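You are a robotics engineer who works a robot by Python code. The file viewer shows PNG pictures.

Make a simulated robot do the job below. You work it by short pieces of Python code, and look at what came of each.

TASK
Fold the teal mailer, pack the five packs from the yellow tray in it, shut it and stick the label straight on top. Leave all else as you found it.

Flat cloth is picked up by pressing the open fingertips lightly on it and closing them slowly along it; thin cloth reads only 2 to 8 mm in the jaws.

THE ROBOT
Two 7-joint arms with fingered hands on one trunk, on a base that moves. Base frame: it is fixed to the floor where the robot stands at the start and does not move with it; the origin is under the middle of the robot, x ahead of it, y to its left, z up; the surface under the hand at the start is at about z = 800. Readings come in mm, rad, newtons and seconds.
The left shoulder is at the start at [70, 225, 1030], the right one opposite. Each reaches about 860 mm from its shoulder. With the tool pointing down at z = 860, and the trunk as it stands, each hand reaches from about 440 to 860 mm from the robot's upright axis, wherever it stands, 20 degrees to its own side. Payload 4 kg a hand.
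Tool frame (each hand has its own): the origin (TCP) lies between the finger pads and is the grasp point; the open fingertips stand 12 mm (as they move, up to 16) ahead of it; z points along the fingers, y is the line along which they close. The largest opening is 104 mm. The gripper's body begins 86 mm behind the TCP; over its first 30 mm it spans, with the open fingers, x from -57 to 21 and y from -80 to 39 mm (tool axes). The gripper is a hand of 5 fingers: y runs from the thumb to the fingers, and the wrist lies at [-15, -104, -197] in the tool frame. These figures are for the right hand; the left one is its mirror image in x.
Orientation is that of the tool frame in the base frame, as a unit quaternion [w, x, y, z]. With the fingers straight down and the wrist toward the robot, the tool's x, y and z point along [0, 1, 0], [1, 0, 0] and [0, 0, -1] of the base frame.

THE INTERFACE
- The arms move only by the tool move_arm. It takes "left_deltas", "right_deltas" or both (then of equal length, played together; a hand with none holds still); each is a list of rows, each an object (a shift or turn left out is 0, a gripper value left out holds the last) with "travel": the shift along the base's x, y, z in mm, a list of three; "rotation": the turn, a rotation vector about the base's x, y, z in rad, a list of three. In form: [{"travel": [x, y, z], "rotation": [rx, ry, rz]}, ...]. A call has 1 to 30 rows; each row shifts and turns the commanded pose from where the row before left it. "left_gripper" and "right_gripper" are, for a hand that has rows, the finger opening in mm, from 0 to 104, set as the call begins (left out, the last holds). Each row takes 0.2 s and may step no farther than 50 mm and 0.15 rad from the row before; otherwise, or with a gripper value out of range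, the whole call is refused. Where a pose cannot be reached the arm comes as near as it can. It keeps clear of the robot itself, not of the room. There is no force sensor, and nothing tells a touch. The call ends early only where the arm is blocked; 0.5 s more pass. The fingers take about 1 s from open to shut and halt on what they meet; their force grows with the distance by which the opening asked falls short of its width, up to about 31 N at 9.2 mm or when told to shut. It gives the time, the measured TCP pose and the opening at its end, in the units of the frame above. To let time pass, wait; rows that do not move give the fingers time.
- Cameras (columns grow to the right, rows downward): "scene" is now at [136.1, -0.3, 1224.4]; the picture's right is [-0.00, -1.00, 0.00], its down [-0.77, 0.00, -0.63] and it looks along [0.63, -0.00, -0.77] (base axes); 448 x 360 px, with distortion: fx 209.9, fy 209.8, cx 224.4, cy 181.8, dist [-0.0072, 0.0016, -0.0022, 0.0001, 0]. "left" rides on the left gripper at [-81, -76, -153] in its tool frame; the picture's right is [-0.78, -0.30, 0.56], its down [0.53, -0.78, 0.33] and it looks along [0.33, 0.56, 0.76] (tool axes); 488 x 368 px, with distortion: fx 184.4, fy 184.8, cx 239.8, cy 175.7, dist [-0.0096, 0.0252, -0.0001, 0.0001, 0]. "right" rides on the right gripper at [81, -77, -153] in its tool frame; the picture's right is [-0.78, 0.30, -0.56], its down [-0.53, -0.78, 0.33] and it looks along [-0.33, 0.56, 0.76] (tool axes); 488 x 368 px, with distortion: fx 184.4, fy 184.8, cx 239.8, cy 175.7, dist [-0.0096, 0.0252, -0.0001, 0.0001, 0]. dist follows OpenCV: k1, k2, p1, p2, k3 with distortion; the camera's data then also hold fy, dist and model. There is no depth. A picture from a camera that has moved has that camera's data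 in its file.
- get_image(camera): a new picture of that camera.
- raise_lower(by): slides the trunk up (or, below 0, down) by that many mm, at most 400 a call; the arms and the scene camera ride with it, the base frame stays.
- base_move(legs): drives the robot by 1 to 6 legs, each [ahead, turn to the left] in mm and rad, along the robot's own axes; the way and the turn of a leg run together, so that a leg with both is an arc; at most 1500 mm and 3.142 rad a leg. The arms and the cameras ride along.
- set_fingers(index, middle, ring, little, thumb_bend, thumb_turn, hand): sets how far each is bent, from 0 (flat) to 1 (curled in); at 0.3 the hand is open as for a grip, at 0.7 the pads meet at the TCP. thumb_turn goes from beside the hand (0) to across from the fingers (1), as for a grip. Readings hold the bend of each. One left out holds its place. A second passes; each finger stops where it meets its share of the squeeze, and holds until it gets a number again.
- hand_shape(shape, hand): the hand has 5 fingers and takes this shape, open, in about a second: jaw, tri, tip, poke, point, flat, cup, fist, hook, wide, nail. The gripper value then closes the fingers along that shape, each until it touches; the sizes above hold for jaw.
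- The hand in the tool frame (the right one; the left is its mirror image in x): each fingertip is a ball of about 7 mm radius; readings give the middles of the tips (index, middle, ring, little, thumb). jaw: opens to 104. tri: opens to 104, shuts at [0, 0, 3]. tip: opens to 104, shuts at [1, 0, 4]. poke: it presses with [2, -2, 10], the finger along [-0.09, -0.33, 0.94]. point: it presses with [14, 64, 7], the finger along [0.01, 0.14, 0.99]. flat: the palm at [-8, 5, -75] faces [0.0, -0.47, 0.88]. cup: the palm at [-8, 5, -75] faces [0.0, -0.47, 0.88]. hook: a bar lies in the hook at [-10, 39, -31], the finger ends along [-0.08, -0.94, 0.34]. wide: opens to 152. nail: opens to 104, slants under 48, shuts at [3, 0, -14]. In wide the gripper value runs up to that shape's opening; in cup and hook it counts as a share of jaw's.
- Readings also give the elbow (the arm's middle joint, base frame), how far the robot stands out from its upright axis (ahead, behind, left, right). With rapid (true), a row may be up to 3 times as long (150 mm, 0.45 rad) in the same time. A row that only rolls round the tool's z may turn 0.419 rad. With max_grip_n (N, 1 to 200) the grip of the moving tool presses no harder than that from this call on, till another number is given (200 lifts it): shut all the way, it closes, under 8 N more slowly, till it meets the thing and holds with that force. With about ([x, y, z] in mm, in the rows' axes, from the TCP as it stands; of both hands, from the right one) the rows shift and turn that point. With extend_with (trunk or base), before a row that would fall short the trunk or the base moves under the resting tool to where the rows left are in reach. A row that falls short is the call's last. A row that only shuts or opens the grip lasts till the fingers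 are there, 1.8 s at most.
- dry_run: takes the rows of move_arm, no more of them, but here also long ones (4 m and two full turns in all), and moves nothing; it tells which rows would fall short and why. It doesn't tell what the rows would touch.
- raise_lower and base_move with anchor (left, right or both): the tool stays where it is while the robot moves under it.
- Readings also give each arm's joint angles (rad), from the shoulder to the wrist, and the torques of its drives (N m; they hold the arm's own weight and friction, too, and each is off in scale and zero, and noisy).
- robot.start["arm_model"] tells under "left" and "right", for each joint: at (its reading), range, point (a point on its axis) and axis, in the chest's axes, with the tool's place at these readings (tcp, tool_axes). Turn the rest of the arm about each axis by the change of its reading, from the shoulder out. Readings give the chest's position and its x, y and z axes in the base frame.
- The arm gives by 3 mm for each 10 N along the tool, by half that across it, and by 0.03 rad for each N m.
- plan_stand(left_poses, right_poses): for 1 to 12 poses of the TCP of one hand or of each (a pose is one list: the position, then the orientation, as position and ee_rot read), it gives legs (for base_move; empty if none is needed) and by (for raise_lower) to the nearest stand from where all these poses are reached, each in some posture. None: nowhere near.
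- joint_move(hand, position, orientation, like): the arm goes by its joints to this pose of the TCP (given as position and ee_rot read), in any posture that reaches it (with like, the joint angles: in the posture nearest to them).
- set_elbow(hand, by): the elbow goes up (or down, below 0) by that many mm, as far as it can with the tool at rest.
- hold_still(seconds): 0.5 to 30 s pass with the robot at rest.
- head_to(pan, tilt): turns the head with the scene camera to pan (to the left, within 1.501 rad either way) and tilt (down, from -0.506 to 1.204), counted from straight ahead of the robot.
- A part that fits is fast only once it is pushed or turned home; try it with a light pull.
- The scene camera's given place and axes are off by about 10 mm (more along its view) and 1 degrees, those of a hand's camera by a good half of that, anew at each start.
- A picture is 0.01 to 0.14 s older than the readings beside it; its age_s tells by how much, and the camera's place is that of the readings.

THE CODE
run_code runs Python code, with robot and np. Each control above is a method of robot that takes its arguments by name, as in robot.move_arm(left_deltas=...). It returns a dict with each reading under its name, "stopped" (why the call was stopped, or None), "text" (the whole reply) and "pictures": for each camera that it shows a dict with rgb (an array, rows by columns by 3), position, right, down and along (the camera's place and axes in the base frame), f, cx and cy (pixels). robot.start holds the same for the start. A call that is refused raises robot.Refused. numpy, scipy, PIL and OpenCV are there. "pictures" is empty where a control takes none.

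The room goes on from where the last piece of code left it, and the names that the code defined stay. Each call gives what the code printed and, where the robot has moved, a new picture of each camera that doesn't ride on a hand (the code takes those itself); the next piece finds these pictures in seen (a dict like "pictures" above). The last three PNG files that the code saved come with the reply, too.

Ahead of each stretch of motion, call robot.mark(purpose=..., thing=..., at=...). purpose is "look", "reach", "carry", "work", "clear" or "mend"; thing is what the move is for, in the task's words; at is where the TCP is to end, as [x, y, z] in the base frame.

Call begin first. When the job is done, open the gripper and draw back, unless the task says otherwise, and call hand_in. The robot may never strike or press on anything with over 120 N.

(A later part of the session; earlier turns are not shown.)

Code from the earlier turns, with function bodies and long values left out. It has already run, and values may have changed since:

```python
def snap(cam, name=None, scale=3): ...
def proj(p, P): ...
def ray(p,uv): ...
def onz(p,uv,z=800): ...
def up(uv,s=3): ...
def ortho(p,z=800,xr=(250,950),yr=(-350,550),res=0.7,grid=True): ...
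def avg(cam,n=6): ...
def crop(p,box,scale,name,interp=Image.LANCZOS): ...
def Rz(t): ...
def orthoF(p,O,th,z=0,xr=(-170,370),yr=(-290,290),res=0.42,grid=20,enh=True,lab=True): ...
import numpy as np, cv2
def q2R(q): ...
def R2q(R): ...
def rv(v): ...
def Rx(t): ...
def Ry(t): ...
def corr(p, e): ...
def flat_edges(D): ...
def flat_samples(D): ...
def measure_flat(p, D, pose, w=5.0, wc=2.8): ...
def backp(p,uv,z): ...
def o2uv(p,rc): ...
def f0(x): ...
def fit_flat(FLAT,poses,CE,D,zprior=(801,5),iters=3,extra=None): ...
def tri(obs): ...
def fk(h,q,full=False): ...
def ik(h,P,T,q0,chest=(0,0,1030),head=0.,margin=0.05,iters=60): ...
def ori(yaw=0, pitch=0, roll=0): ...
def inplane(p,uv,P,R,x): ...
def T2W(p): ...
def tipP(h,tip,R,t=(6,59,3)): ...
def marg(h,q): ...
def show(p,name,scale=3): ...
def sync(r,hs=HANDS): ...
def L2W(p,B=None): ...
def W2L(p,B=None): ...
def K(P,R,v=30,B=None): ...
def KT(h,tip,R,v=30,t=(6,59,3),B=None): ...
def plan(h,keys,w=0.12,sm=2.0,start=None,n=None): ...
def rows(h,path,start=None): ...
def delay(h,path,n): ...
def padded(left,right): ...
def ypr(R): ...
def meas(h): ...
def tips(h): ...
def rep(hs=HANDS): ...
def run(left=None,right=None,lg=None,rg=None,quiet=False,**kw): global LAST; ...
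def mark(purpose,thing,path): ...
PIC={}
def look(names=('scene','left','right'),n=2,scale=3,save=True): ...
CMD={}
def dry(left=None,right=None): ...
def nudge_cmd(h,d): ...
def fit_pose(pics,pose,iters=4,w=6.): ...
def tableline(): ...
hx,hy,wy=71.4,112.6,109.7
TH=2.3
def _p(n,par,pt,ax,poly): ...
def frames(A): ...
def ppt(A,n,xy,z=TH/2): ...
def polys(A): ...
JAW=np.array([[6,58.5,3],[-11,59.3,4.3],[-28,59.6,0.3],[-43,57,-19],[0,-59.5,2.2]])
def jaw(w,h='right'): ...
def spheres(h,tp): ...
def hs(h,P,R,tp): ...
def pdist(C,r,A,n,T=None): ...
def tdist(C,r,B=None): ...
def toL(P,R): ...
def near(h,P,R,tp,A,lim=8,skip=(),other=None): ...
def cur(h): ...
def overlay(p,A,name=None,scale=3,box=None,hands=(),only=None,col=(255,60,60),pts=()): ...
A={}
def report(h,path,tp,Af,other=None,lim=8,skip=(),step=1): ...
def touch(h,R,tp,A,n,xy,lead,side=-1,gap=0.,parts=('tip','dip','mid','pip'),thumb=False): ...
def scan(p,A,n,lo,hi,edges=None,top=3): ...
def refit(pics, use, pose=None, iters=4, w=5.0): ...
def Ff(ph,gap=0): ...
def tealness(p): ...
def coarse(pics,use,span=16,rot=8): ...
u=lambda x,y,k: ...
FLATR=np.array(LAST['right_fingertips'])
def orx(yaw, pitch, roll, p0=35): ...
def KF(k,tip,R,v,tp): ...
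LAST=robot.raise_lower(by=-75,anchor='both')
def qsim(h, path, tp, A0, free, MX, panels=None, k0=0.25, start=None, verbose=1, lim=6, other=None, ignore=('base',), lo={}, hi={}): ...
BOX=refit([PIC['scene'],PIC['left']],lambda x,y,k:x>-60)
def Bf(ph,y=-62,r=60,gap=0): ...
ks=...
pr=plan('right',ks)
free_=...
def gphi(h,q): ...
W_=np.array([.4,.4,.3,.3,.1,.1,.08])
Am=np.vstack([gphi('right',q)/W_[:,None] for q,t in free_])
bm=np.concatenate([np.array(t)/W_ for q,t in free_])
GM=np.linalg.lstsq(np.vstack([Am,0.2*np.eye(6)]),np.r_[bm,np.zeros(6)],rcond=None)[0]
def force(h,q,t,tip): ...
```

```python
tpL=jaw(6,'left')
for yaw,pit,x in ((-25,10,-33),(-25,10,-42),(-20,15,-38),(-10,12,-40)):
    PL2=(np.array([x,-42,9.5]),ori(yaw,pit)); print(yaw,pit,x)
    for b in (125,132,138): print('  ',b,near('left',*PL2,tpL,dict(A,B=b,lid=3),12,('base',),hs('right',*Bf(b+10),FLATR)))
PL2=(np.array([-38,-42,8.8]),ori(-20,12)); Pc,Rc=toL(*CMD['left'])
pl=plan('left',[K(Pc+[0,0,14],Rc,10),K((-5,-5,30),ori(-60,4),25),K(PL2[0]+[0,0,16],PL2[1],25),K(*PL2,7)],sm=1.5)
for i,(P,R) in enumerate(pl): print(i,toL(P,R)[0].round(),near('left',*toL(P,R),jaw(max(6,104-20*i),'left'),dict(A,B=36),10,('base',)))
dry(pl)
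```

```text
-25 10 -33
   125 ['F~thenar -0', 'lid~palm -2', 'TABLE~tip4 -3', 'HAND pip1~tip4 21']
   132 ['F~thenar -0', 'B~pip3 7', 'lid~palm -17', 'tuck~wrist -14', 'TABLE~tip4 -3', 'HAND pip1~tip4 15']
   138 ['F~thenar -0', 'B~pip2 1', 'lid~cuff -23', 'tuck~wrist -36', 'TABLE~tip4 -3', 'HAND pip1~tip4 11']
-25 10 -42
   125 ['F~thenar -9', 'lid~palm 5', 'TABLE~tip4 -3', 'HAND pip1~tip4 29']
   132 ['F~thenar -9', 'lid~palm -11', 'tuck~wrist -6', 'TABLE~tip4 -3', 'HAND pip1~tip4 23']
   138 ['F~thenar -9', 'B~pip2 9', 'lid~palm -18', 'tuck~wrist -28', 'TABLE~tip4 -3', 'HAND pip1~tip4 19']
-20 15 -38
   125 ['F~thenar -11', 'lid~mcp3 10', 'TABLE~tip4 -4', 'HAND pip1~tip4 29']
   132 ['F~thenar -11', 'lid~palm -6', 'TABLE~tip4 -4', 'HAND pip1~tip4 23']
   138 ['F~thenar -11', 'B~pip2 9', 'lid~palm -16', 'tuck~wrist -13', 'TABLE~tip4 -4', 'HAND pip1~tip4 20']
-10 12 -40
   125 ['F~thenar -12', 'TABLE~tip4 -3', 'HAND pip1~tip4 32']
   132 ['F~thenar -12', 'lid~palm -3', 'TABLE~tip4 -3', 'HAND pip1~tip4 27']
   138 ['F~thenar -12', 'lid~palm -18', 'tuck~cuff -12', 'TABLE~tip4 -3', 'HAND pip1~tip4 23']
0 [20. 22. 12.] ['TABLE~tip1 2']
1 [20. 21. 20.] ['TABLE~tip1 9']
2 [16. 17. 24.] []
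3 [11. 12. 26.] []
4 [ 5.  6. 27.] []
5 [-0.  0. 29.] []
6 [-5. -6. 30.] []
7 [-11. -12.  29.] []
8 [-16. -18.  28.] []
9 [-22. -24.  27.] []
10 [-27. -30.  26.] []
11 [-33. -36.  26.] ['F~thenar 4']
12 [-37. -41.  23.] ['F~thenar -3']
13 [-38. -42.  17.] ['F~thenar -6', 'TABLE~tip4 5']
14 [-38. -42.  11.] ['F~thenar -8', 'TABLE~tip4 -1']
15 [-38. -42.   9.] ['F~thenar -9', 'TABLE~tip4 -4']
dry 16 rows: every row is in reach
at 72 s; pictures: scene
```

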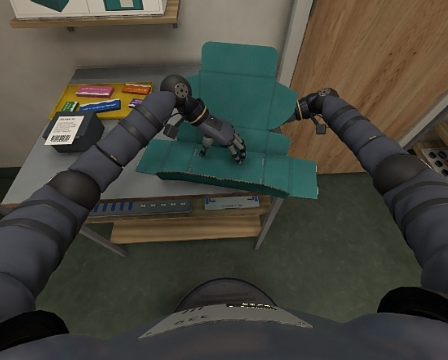

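```python
FLATL=FLATR*[-1,1,1]
def flatpin(h,xy,yaw,pit,press=3.5,roll=0):
    tp=FLATL if h=='left' else FLATR; R=orx(yaw,pit,roll); return np.array([xy[0],xy[1],TH+7-press])-R@tp[1],R
for yaw,pit,x in ((-5,-12,-3),(-5,-10,0),(-12,-12,0),(-5,-16,-8)):
    PL2=flatpin('left',(x,-50),yaw,pit,2); print(yaw,pit,x,(FLATL@PL2[1].T+PL2[0])[:,2])
    for b in (125,132,138): print('  ',b,near('left',*PL2,FLATL,dict(A,B=b,lid=3),14,('base',),hs('right',*Bf(b+10),FLATR)))
```

```text
-5 -12 -3 [14.428  7.3   12.199 28.101 46.911]
   125 ['F~tmcp -9', 'eFR~tip_ip 14', 'TABLE~tip1 0']
   132 ['F~tmcp -9', 'tuck~cuff -5', 'eFR~tip_ip 14', 'TABLE~tip1 0', 'HAND dip1~tip4 36']
   138 ['F~tmcp -9', 'lid~palm 4', 'tuck~cuff -30', 'eFR~tip_ip 14', 'TABLE~tip1 0', 'HAND dip1~tip4 30']
-5 -10 0 [14.059  7.3   11.811 27.09  45.318]
   125 ['F~tmcp -9', 'TABLE~tip1 0']
   132 ['F~tmcp -9', 'tuck~cuff 1', 'TABLE~tip1 0', 'HAND dip1~tip4 34']
   138 ['F~tmcp -9', 'lid~palm 8', 'tuck~cuff -27', 'TABLE~tip1 0', 'HAND dip1~tip4 28']
-12 -12 0 [14.428  7.3   12.199 28.101 46.911]
   125 ['F~tmcp -9', 'TABLE~tip1 0']
   132 ['F~tmcp -9', 'tuck~cuff -9', 'TABLE~tip1 0', 'HAND dip1~tip4 33']
   138 ['F~tmcp -9', 'lid~palm -1', 'tuck~cuff -32', 'TABLE~tip1 0', 'HAND dip1~tip4 28']
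-5 -16 -8 [15.139  7.3   12.956 30.045 49.949]
   125 ['F~tmcp -5', 'eFR~tip_ip 13', 'TABLE~tip1 0']
   132 ['F~tmcp -5', 'tuck~cuff -16', 'eFR~tip_ip 13', 'TABLE~tip1 0']
   138 ['F~tmcp -5', 'lid~palm -2', 'tuck~cuff -24', 'eFR~tip_ip 13', 'TABLE~tip1 0', 'HAND dip1~tip4 33']
at 72 s; pictures: none, as the robot has not moved
```

```python
tpL=jaw(104,'left')
def fpin(h,xy,yaw,pit,press=3.5,roll=0,tp=None):
    tp=jaw(104,h) if tp is None else tp; R=ori(yaw,pit,roll); q=tp[:3]@R.T; return np.array([xy[0]-q[1,0],xy[1]-q[1,1],TH+7-press-np.sort(q[:,2])[:2].mean()]),R
for yaw,pit,x in ((-8,0,-15),(-8,5,-15),(-8,8,-10),(-8,0,-25),(-15,4,-15)):
    PL2=fpin('left',(x,-45),yaw,pit,2); print(yaw,pit,x,(tpL@PL2[1].T+PL2[0])[:,2])
    for b in (125,132,138): print('  ',b,near('left',*PL2,tpL,dict(A,B=b,lid=0),14,('base',),hs('right',*Bf(b+10),FLATR)))
PL2=fpin('left',(-17,-45),-10,3,4); Pc,Rc=toL(*CMD['left'])
pl=plan('left',[K(Pc+[0,0,50],Rc,22),K(Pc+[-8,-3,82],ori(-80,1),25),K(PL2[0]+[8,15,84],ori(-28,2),25),K(PL2[0]+[0,0,55],PL2[1],22),K(PL2[0]+[0,0,14],PL2[1],22),K(*PL2,7)],sm=1.5)
report('left',pl,tpL,dict(A,B=36),None,10,('base',)); dry(pl)
```

```text
-8 0 -15 [ 7.95  6.65 10.65 29.95  8.75]
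   125 ['F~thenar 6', 'TABLE~tip1 -0', 'HAND pip1~tip4 34']
   132 ['F~thenar 6', 'TABLE~tip1 -0', 'HAND pip1~tip4 28']
   138 ['F~thenar 6', 'lid~palm -1', 'tuck~cuff -13', 'TABLE~tip1 -0', 'HAND pip1~tip4 25']
-8 5 -15 [ 7.913  6.687 10.698 29.698 -1.575]
   125 ['F~cmc 7', 'TABLE~tip1 -0']
   132 ['F~cmc 7', 'TABLE~tip1 -0', 'HAND pip1~tip4 32']
   138 ['F~cmc 7', 'lid~palm 7', 'tuck~cuff 5', 'TABLE~tip1 -0', 'HAND mid1~tip4 28']
-8 8 -10 [ 7.888  6.712 10.715 29.465 -7.742]
   125 ['F~cmc 3', 'TABLE~tip1 -0', 'HAND pip1~tip4 34']
   132 ['F~cmc 3', 'TABLE~tip1 -0', 'HAND pip1~tip4 29']
   138 ['F~cmc 3', 'lid~palm 8', 'tuck~cuff 12', 'TABLE~tip1 -0', 'HAND mid1~tip4 25']
-8 0 -25 [ 7.95  6.65 10.65 29.95  8.75]
   125 ['F~palm 8', 'TABLE~tip1 -0']
   132 ['F~palm 8', 'TABLE~tip1 -0']
   138 ['F~palm 8', 'lid~palm 5', 'tuck~cuff -7', 'TABLE~tip1 -0', 'HAND pip1~tip4 34']
-15 4 -15 [ 7.921  6.679 10.691 29.762  0.487]
   125 ['F~cmc 6', 'TABLE~tip1 -0']
   132 ['F~cmc 6', 'TABLE~tip1 -0', 'HAND pip1~tip4 31']
   138 ['F~cmc 6', 'lid~palm 2', 'tuck~cuff -2', 'TABLE~tip1 -0', 'HAND mid1~tip4 28']
0 [20. 22. 16.] ['TABLE~tip1 6']
9 [-42. -14.  90.] ['F~tip4 7']
10 [-52. -20.  90.] ['F~tip4 8']
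17 [-77. -46.  14.] ['TABLE~tip1 6']
18 [-77. -46.   8.] ['F~cmc 8', 'TABLE~tip1 0']
19 [-77. -46.   6.] ['F~cmc 7', 'TABLE~tip1 -2']
dry 20 rows: every row is in reach
at 72 s; pictures: scene
```

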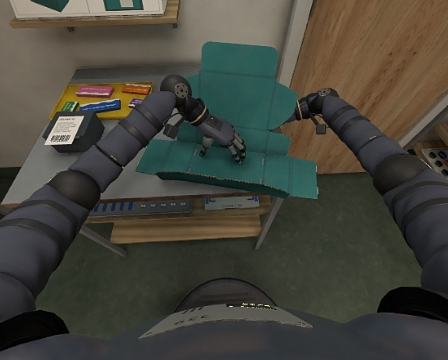

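```python
PL2=fpin('left',(-15,-48),-8,5,4.5)
pr=plan('right',[K(*Bf(ph),14) for ph in (60,48,36)]); report('right',pr[-1:],FLATR,dict(A,B=33),None,8)
pl=plan('left',[K(Pc+[0,0,50],Rc,22),K(Pc+[-8,-3,86],ori(-80,1),25),K(PL2[0]+[8,15,96],ori(-28,2),25),K(PL2[0]+[0,0,55],PL2[1],22),K(PL2[0]+[0,0,14],PL2[1],22),K(*PL2,7)],sm=1.5)
pl=delay('left',pl,len(pr))
mark("reach","teal mailer, base (pin it clear of the lid's sweep)",pl)
run(pl,pr); look(); print(tips('left'))
Bn=refit([PIC['scene'],PIC['right']],lambda x,y,k:abs(x)<72 and (abs(y)>112 or x>0))
```

```text
0 [183. -79. -30.] ['B~tip4 -3', 'lid~pip0 -3', 'wR~palm -2', 'TABLE~cmc 8']
t 77.2 stopped: None
  left at [-75.5 -51.1   6.2] ypr [-8.1  5.8  0.1] err [-0.1 -0.5  2.9] rot [-0.001 -0.014 -0.002] w 103.3
    q [0.658, 0.25, -1.199, 2.112, 0.134, -1.613, 0.941] tq [10.63, -0.4, 3.22, 3.18, -0.08, -0.04, -0.09] elbow [-297.  248.   70.]
  right at [184.  -78.9 -29.8] ypr [92.8 32.7 -7.4] err [ 0.6 -0.4  0.3] rot [-0.003  0.004  0.005] w 0.1
    q [0.913, 0.436, -0.791, 0.703, -1.021, 1.187, 1.372] tq [21.42, 1.98, 2.38, 4.33, 1.19, 0.17, -0.05] elbow [ -95. -363.  150.]
[[ -18.306  -65.438    9.541]
 [ -15.561  -48.757    7.986]
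 [ -12.749  -31.484   11.556]
 [ -15.141  -15.908   30.807]
 [-134.222  -42.217   -1.038]]
n [75, 16] rms 0.24 shift [-7.9  1.8  0. ] turn -0.41
at 77 s; pictures: scene, scene.png, left.png, right.png
```

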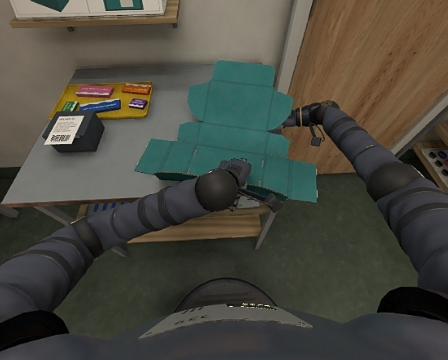

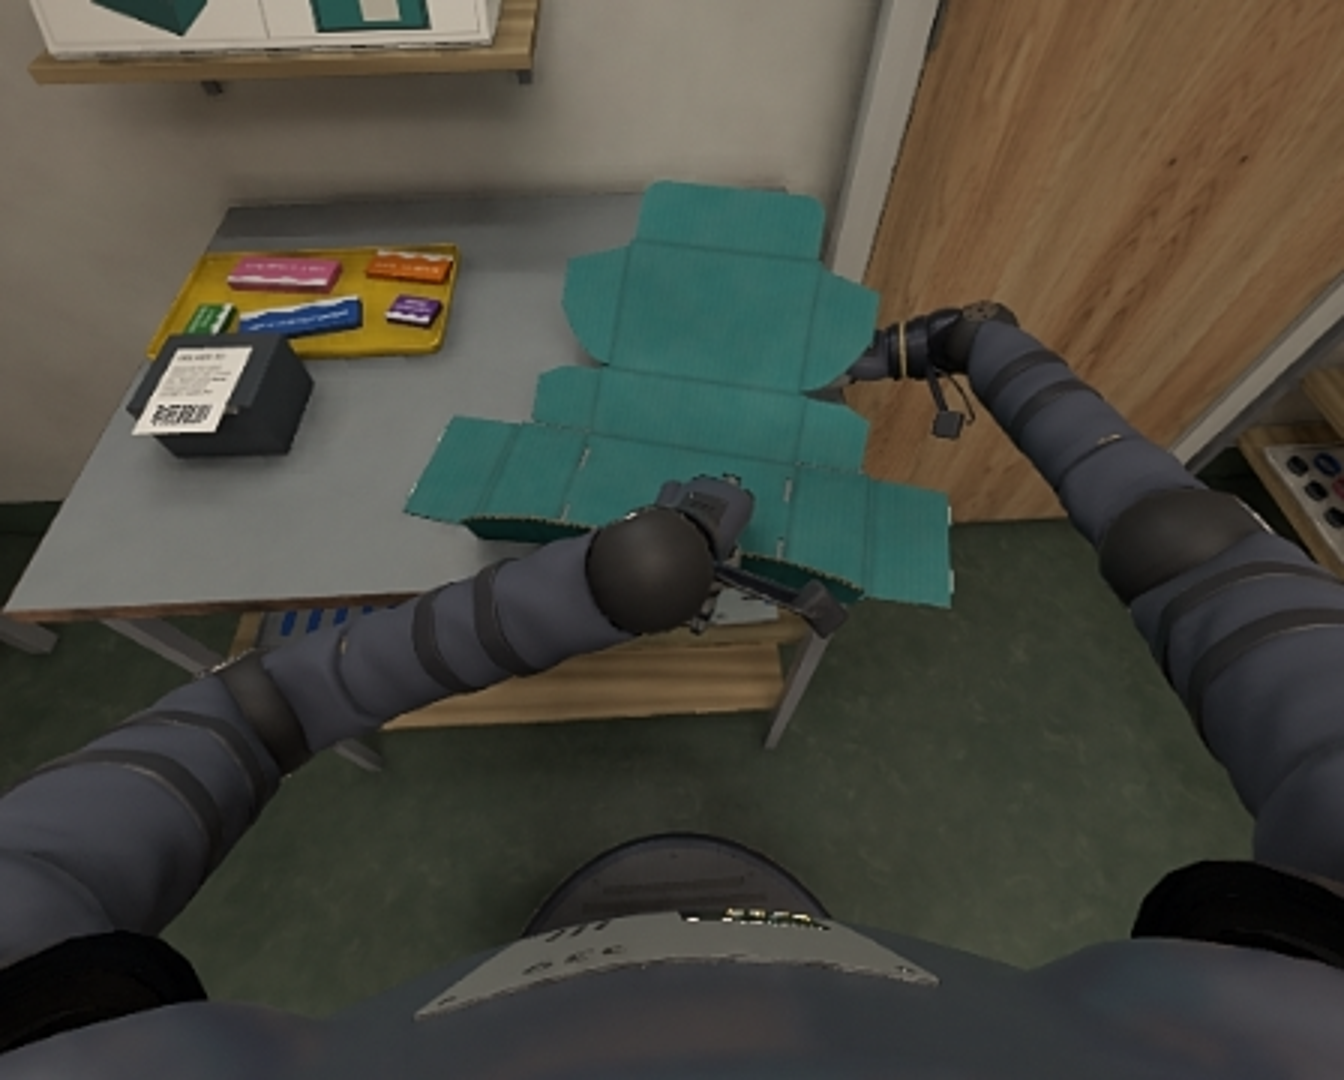

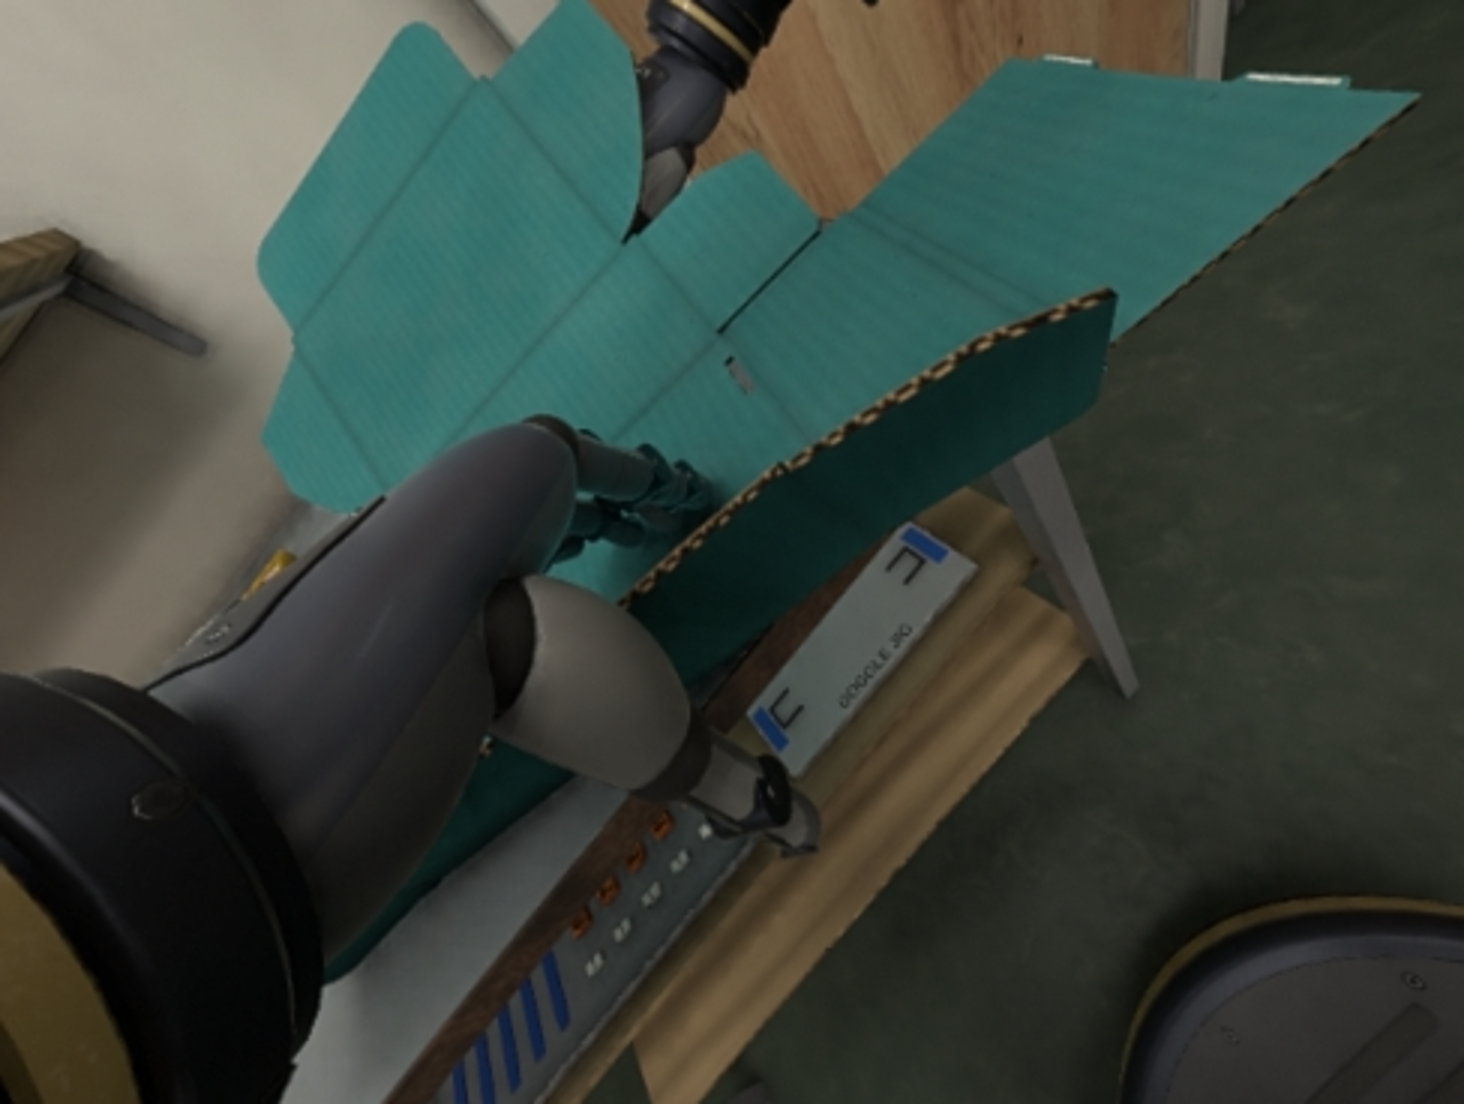

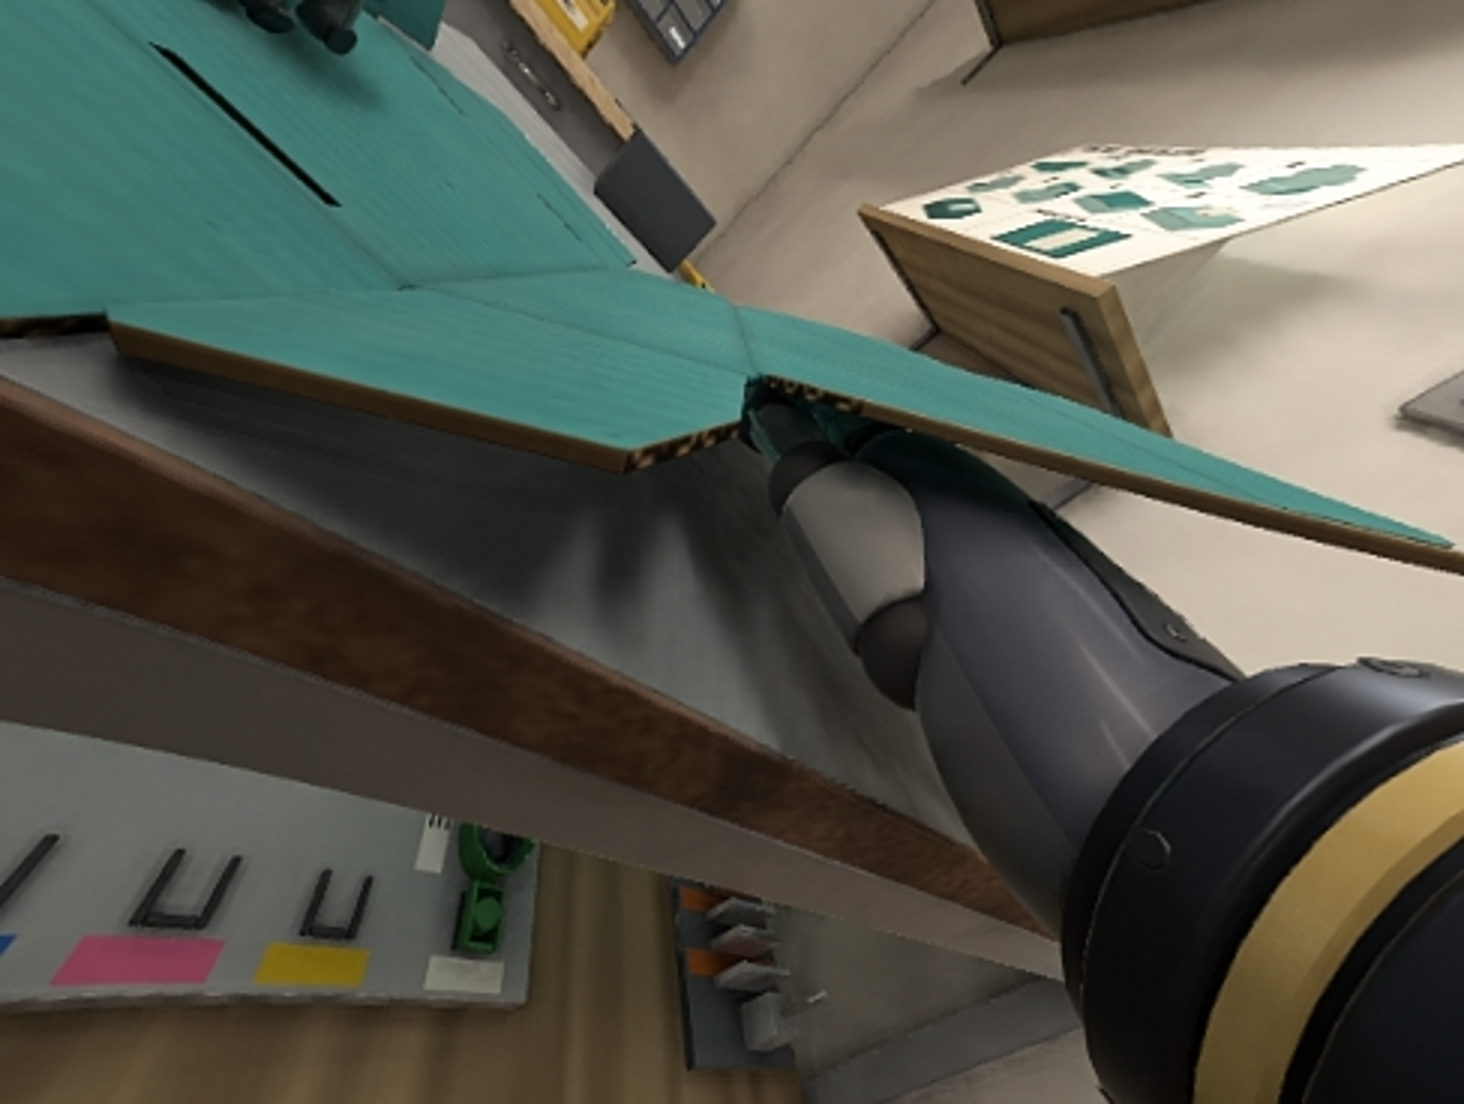

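```python
BOX=Bn
def Bf(ph,y=-52,r=60,gap=0):
    R=orx(np.interp(ph,[35,70,140],[92,100,103]),np.interp(ph,[35,90,140],[33,25,22]),np.interp(ph,[35,60],[8,0]))
    return touch('right',R,FLATR,dict(A,B=ph),'B',(hx+r,y),4,thumb=True,gap=gap),R
pr=plan('right',[K(*Bf(ph),11) for ph in np.linspace(36,138,13)])
for b in (90,110,130,138): print(b,near('right',*Bf(b),FLATR,dict(A,B=b-6),10,(),cur('left')),near('left',*toL(*meas('left')),tpL,dict(A,B=b),10,('base',)))
if dry(right=pr):
    mark("work","teal mailer, back wall",pr)
    run(right=pr); look(); print(LAST['right_fingertips'],tips('right')[4],force('right',LAST['right_joint angles'],LAST['right_joint torques'],FLATR[4]))
    a=dict(A,B=130); overlay(PIC['right'],a,'right'); overlay(PIC['left'],a,'left'); overlay(PIC['scene'],a,'scene',5,(120,60,400,260));
```

```text
90 ['B~tip4 -6', 'lid~tip4 4'] ['F~cmc 2', 'TABLE~tip1 1']
110 ['B~tip4 -6', 'lid~tip4 4'] ['F~cmc 2', 'TABLE~tip1 1']
130 ['B~tip4 -6', 'lid~tip4 4', 'HAND tip4~pip1 32'] ['F~cmc 2', 'TABLE~tip1 1']
138 ['B~tip4 -6', 'lid~tip4 4', 'HAND tip4~pip1 25'] ['F~cmc 2', 'lid~palm 2', 'tuck~cuff 1', 'TABLE~tip1 1']
dry 13 rows: every row is in reach
t 80.2 stopped: None
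  right at [ 86.5 -69.6 -11.9] ypr [102.6  22.1   0.6] err [-0.9  1.8  2.4] rot [-0.003  0.01  -0.006] w 0.1
    q [0.852, 0.623, -0.93, 1.26, -1.171, 1.143, 1.826] tq [15.88, 4.02, 3.32, 3.76, 0.74, 0.16, -0.34] elbow [-103. -424.  153.]
[[10.8, 96.3, -25.1], [-10.9, 102.4, -15.0], [-32.1, 97.9, -23.8], [-55.2, 74.1, -34.5], [43.0, 55.8, -47.9]] [ 37.863 -45.943  53.927] [-2.049 -0.104 -2.604]
at 80 s; pictures: scene, right.png, left.png, scene.png
```

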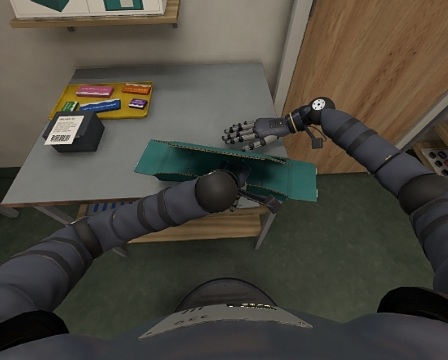

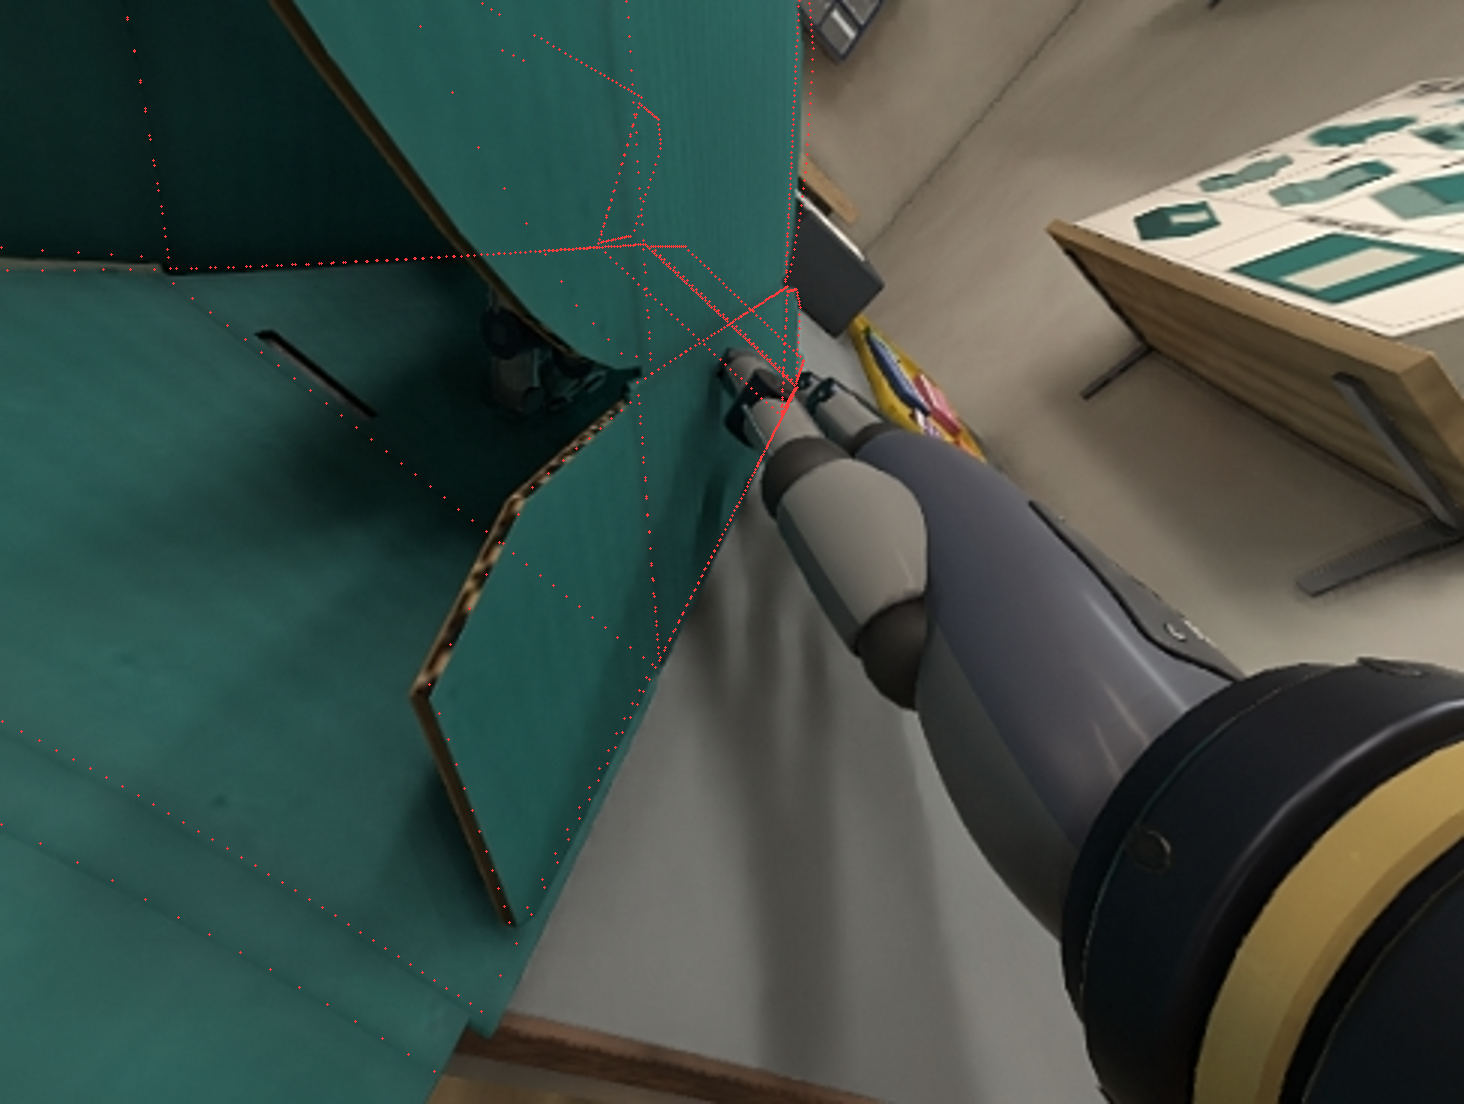

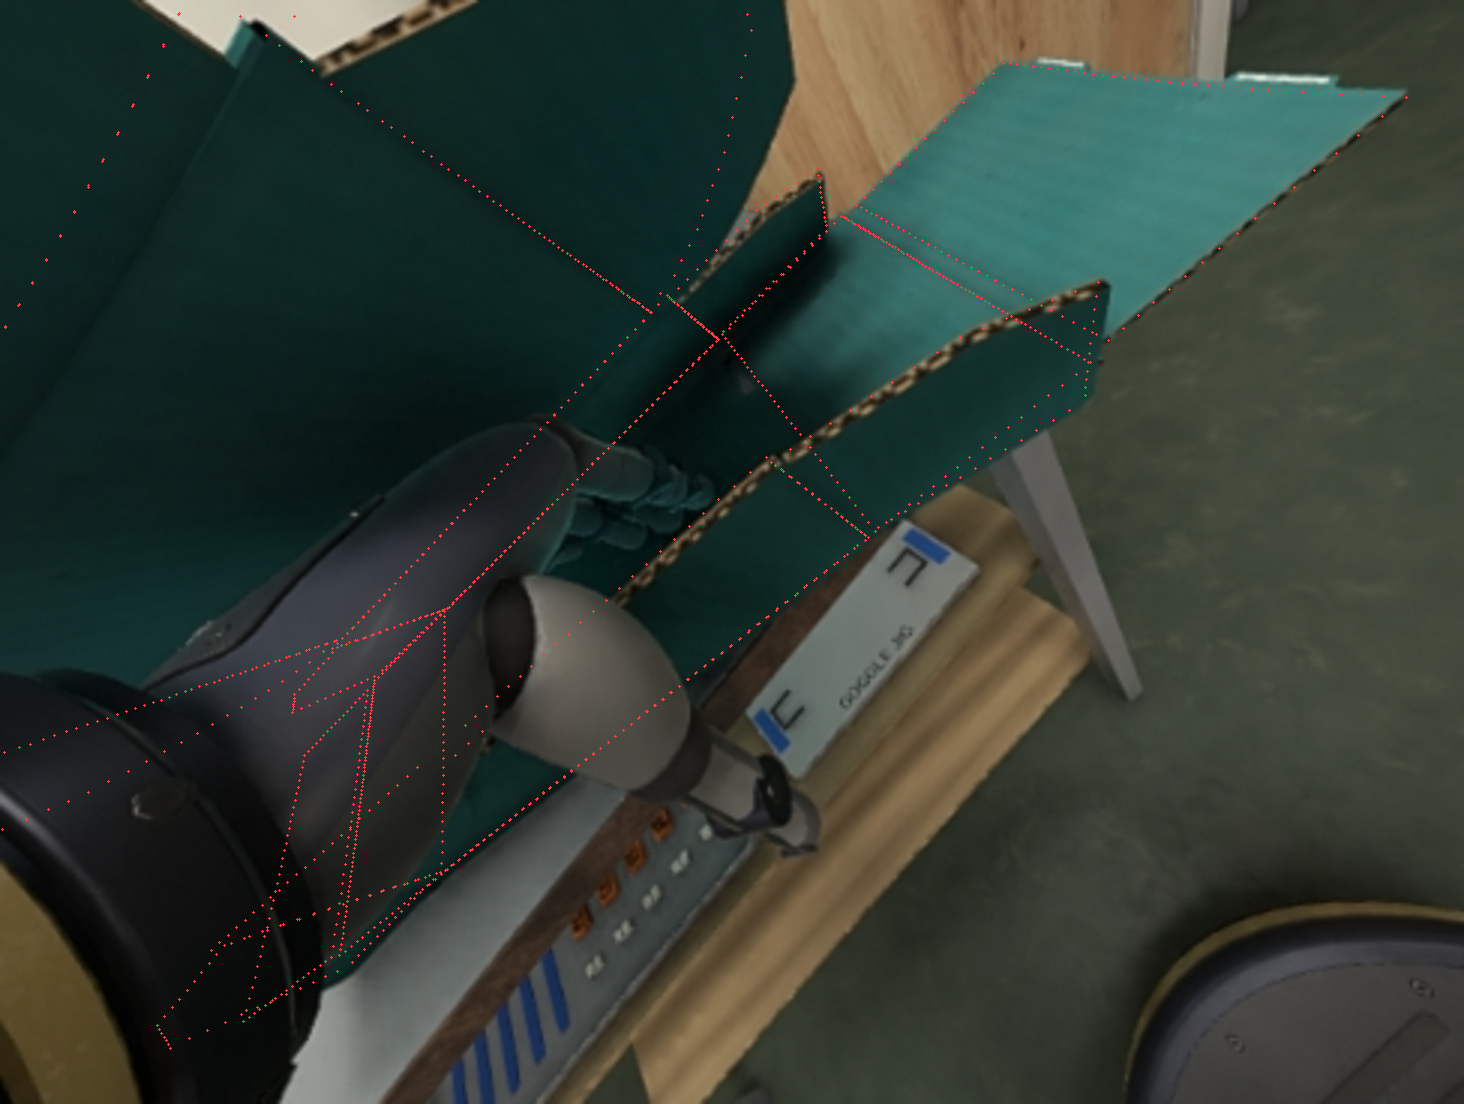

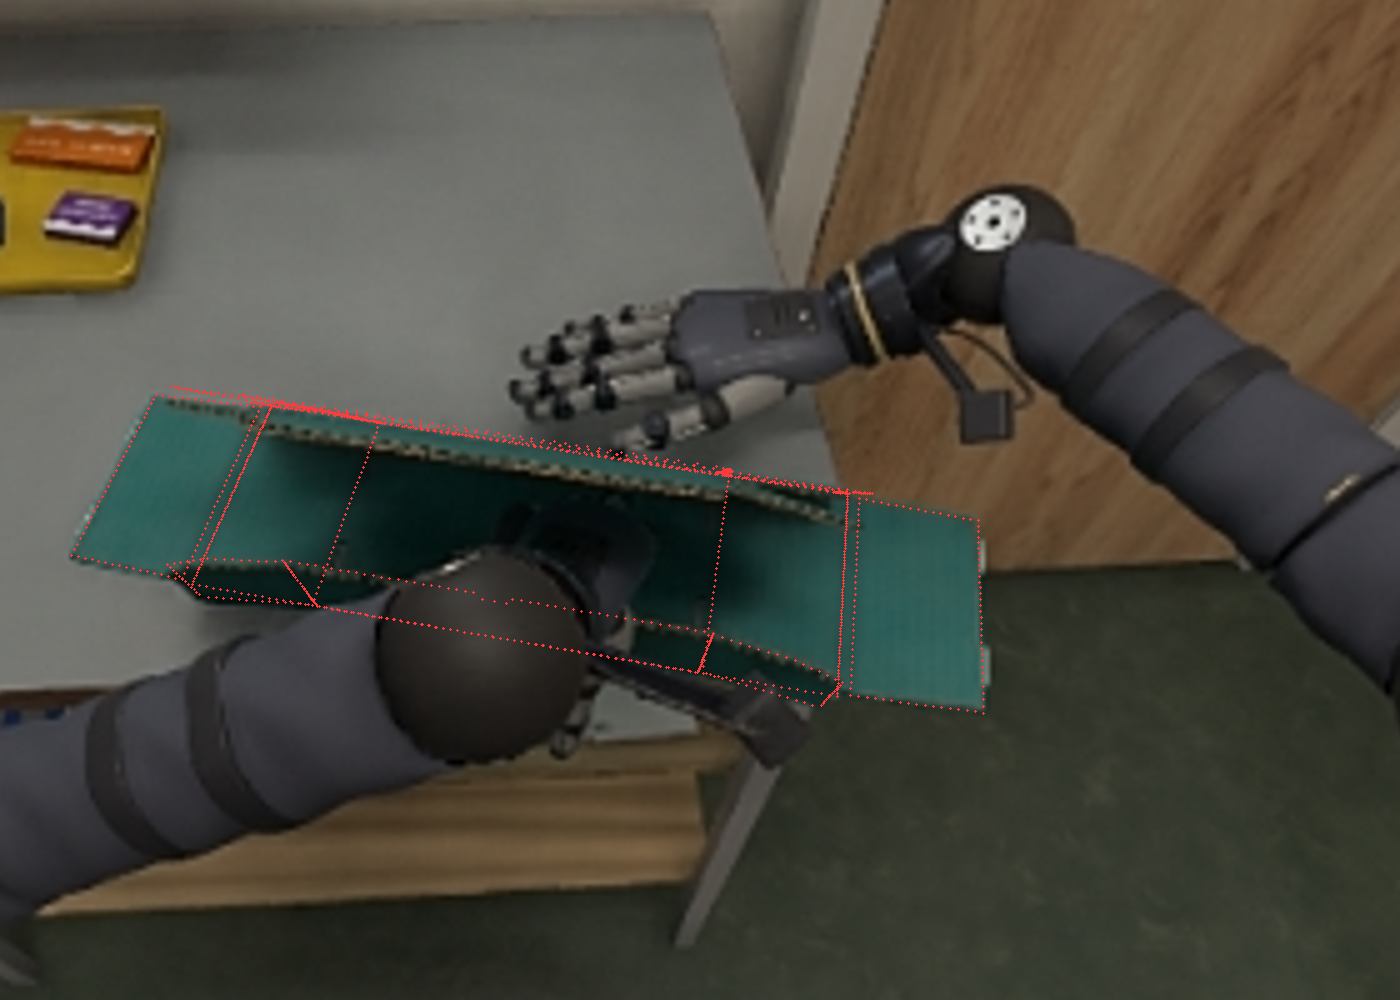

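```python
pr=plan('right',[K(*Bf(ph),6) for ph in (143,148)])
run(right=pr); look(('right',),n=1,save=False); Rh=PIC['right']; print(force('right',LAST['right_joint angles'],LAST['right_joint torques'],FLATR[4]))
print('held',scan(Rh,dict(A,B=135),'B',115,160,['eBR']))
pr=plan('right',[K(*Bf(ph),13) for ph in np.linspace(138,50,10)])
run(right=pr); look()
print('free',scan(PIC['right'],dict(A,B=70),'B',45,100,['eBR']))
a=dict(A,B=62); overlay(PIC['right'],a,'right'); overlay(PIC['left'],a,'left'); overlay(PIC['scene'],a,'scene',5,(120,20,400,260));
```

```text
t 81.5 stopped: None
  right at [ 81.9 -71.1 -17.5] ypr [102.9  22.6   0.9] err [1.9 0.3 4.1] rot [ 0.007  0.017 -0.002] w 0.1
    q [0.829, 0.63, -0.925, 1.272, -1.162, 1.134, 1.812] tq [13.69, 2.23, 1.97, 3.64, 0.21, 0.16, -0.49] elbow [-108. -429.  146.]
[-3.507  3.13  -6.33 ]
held [(135.5, 0.024), (150.5, -0.002), (155.5, -0.003)]
t 84.7 stopped: None
  right at [172.3 -69.3 -21. ] ypr [95.8 30.6 -3.1] err [ 1.1 -1.2  0.6] rot [-0.004  0.001  0.002] w 0.1
    q [0.916, 0.45, -0.824, 0.792, -1.056, 1.199, 1.51] tq [21.04, 2.05, 2.67, 3.94, 1.08, -0.08, -0.08] elbow [ -85. -367.  151.]
free [(58.5, 0.033), (88.0, 0.011), (66.0, 0.008)]
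at 85 s; pictures: scene, right.png, left.png, scene.png
```

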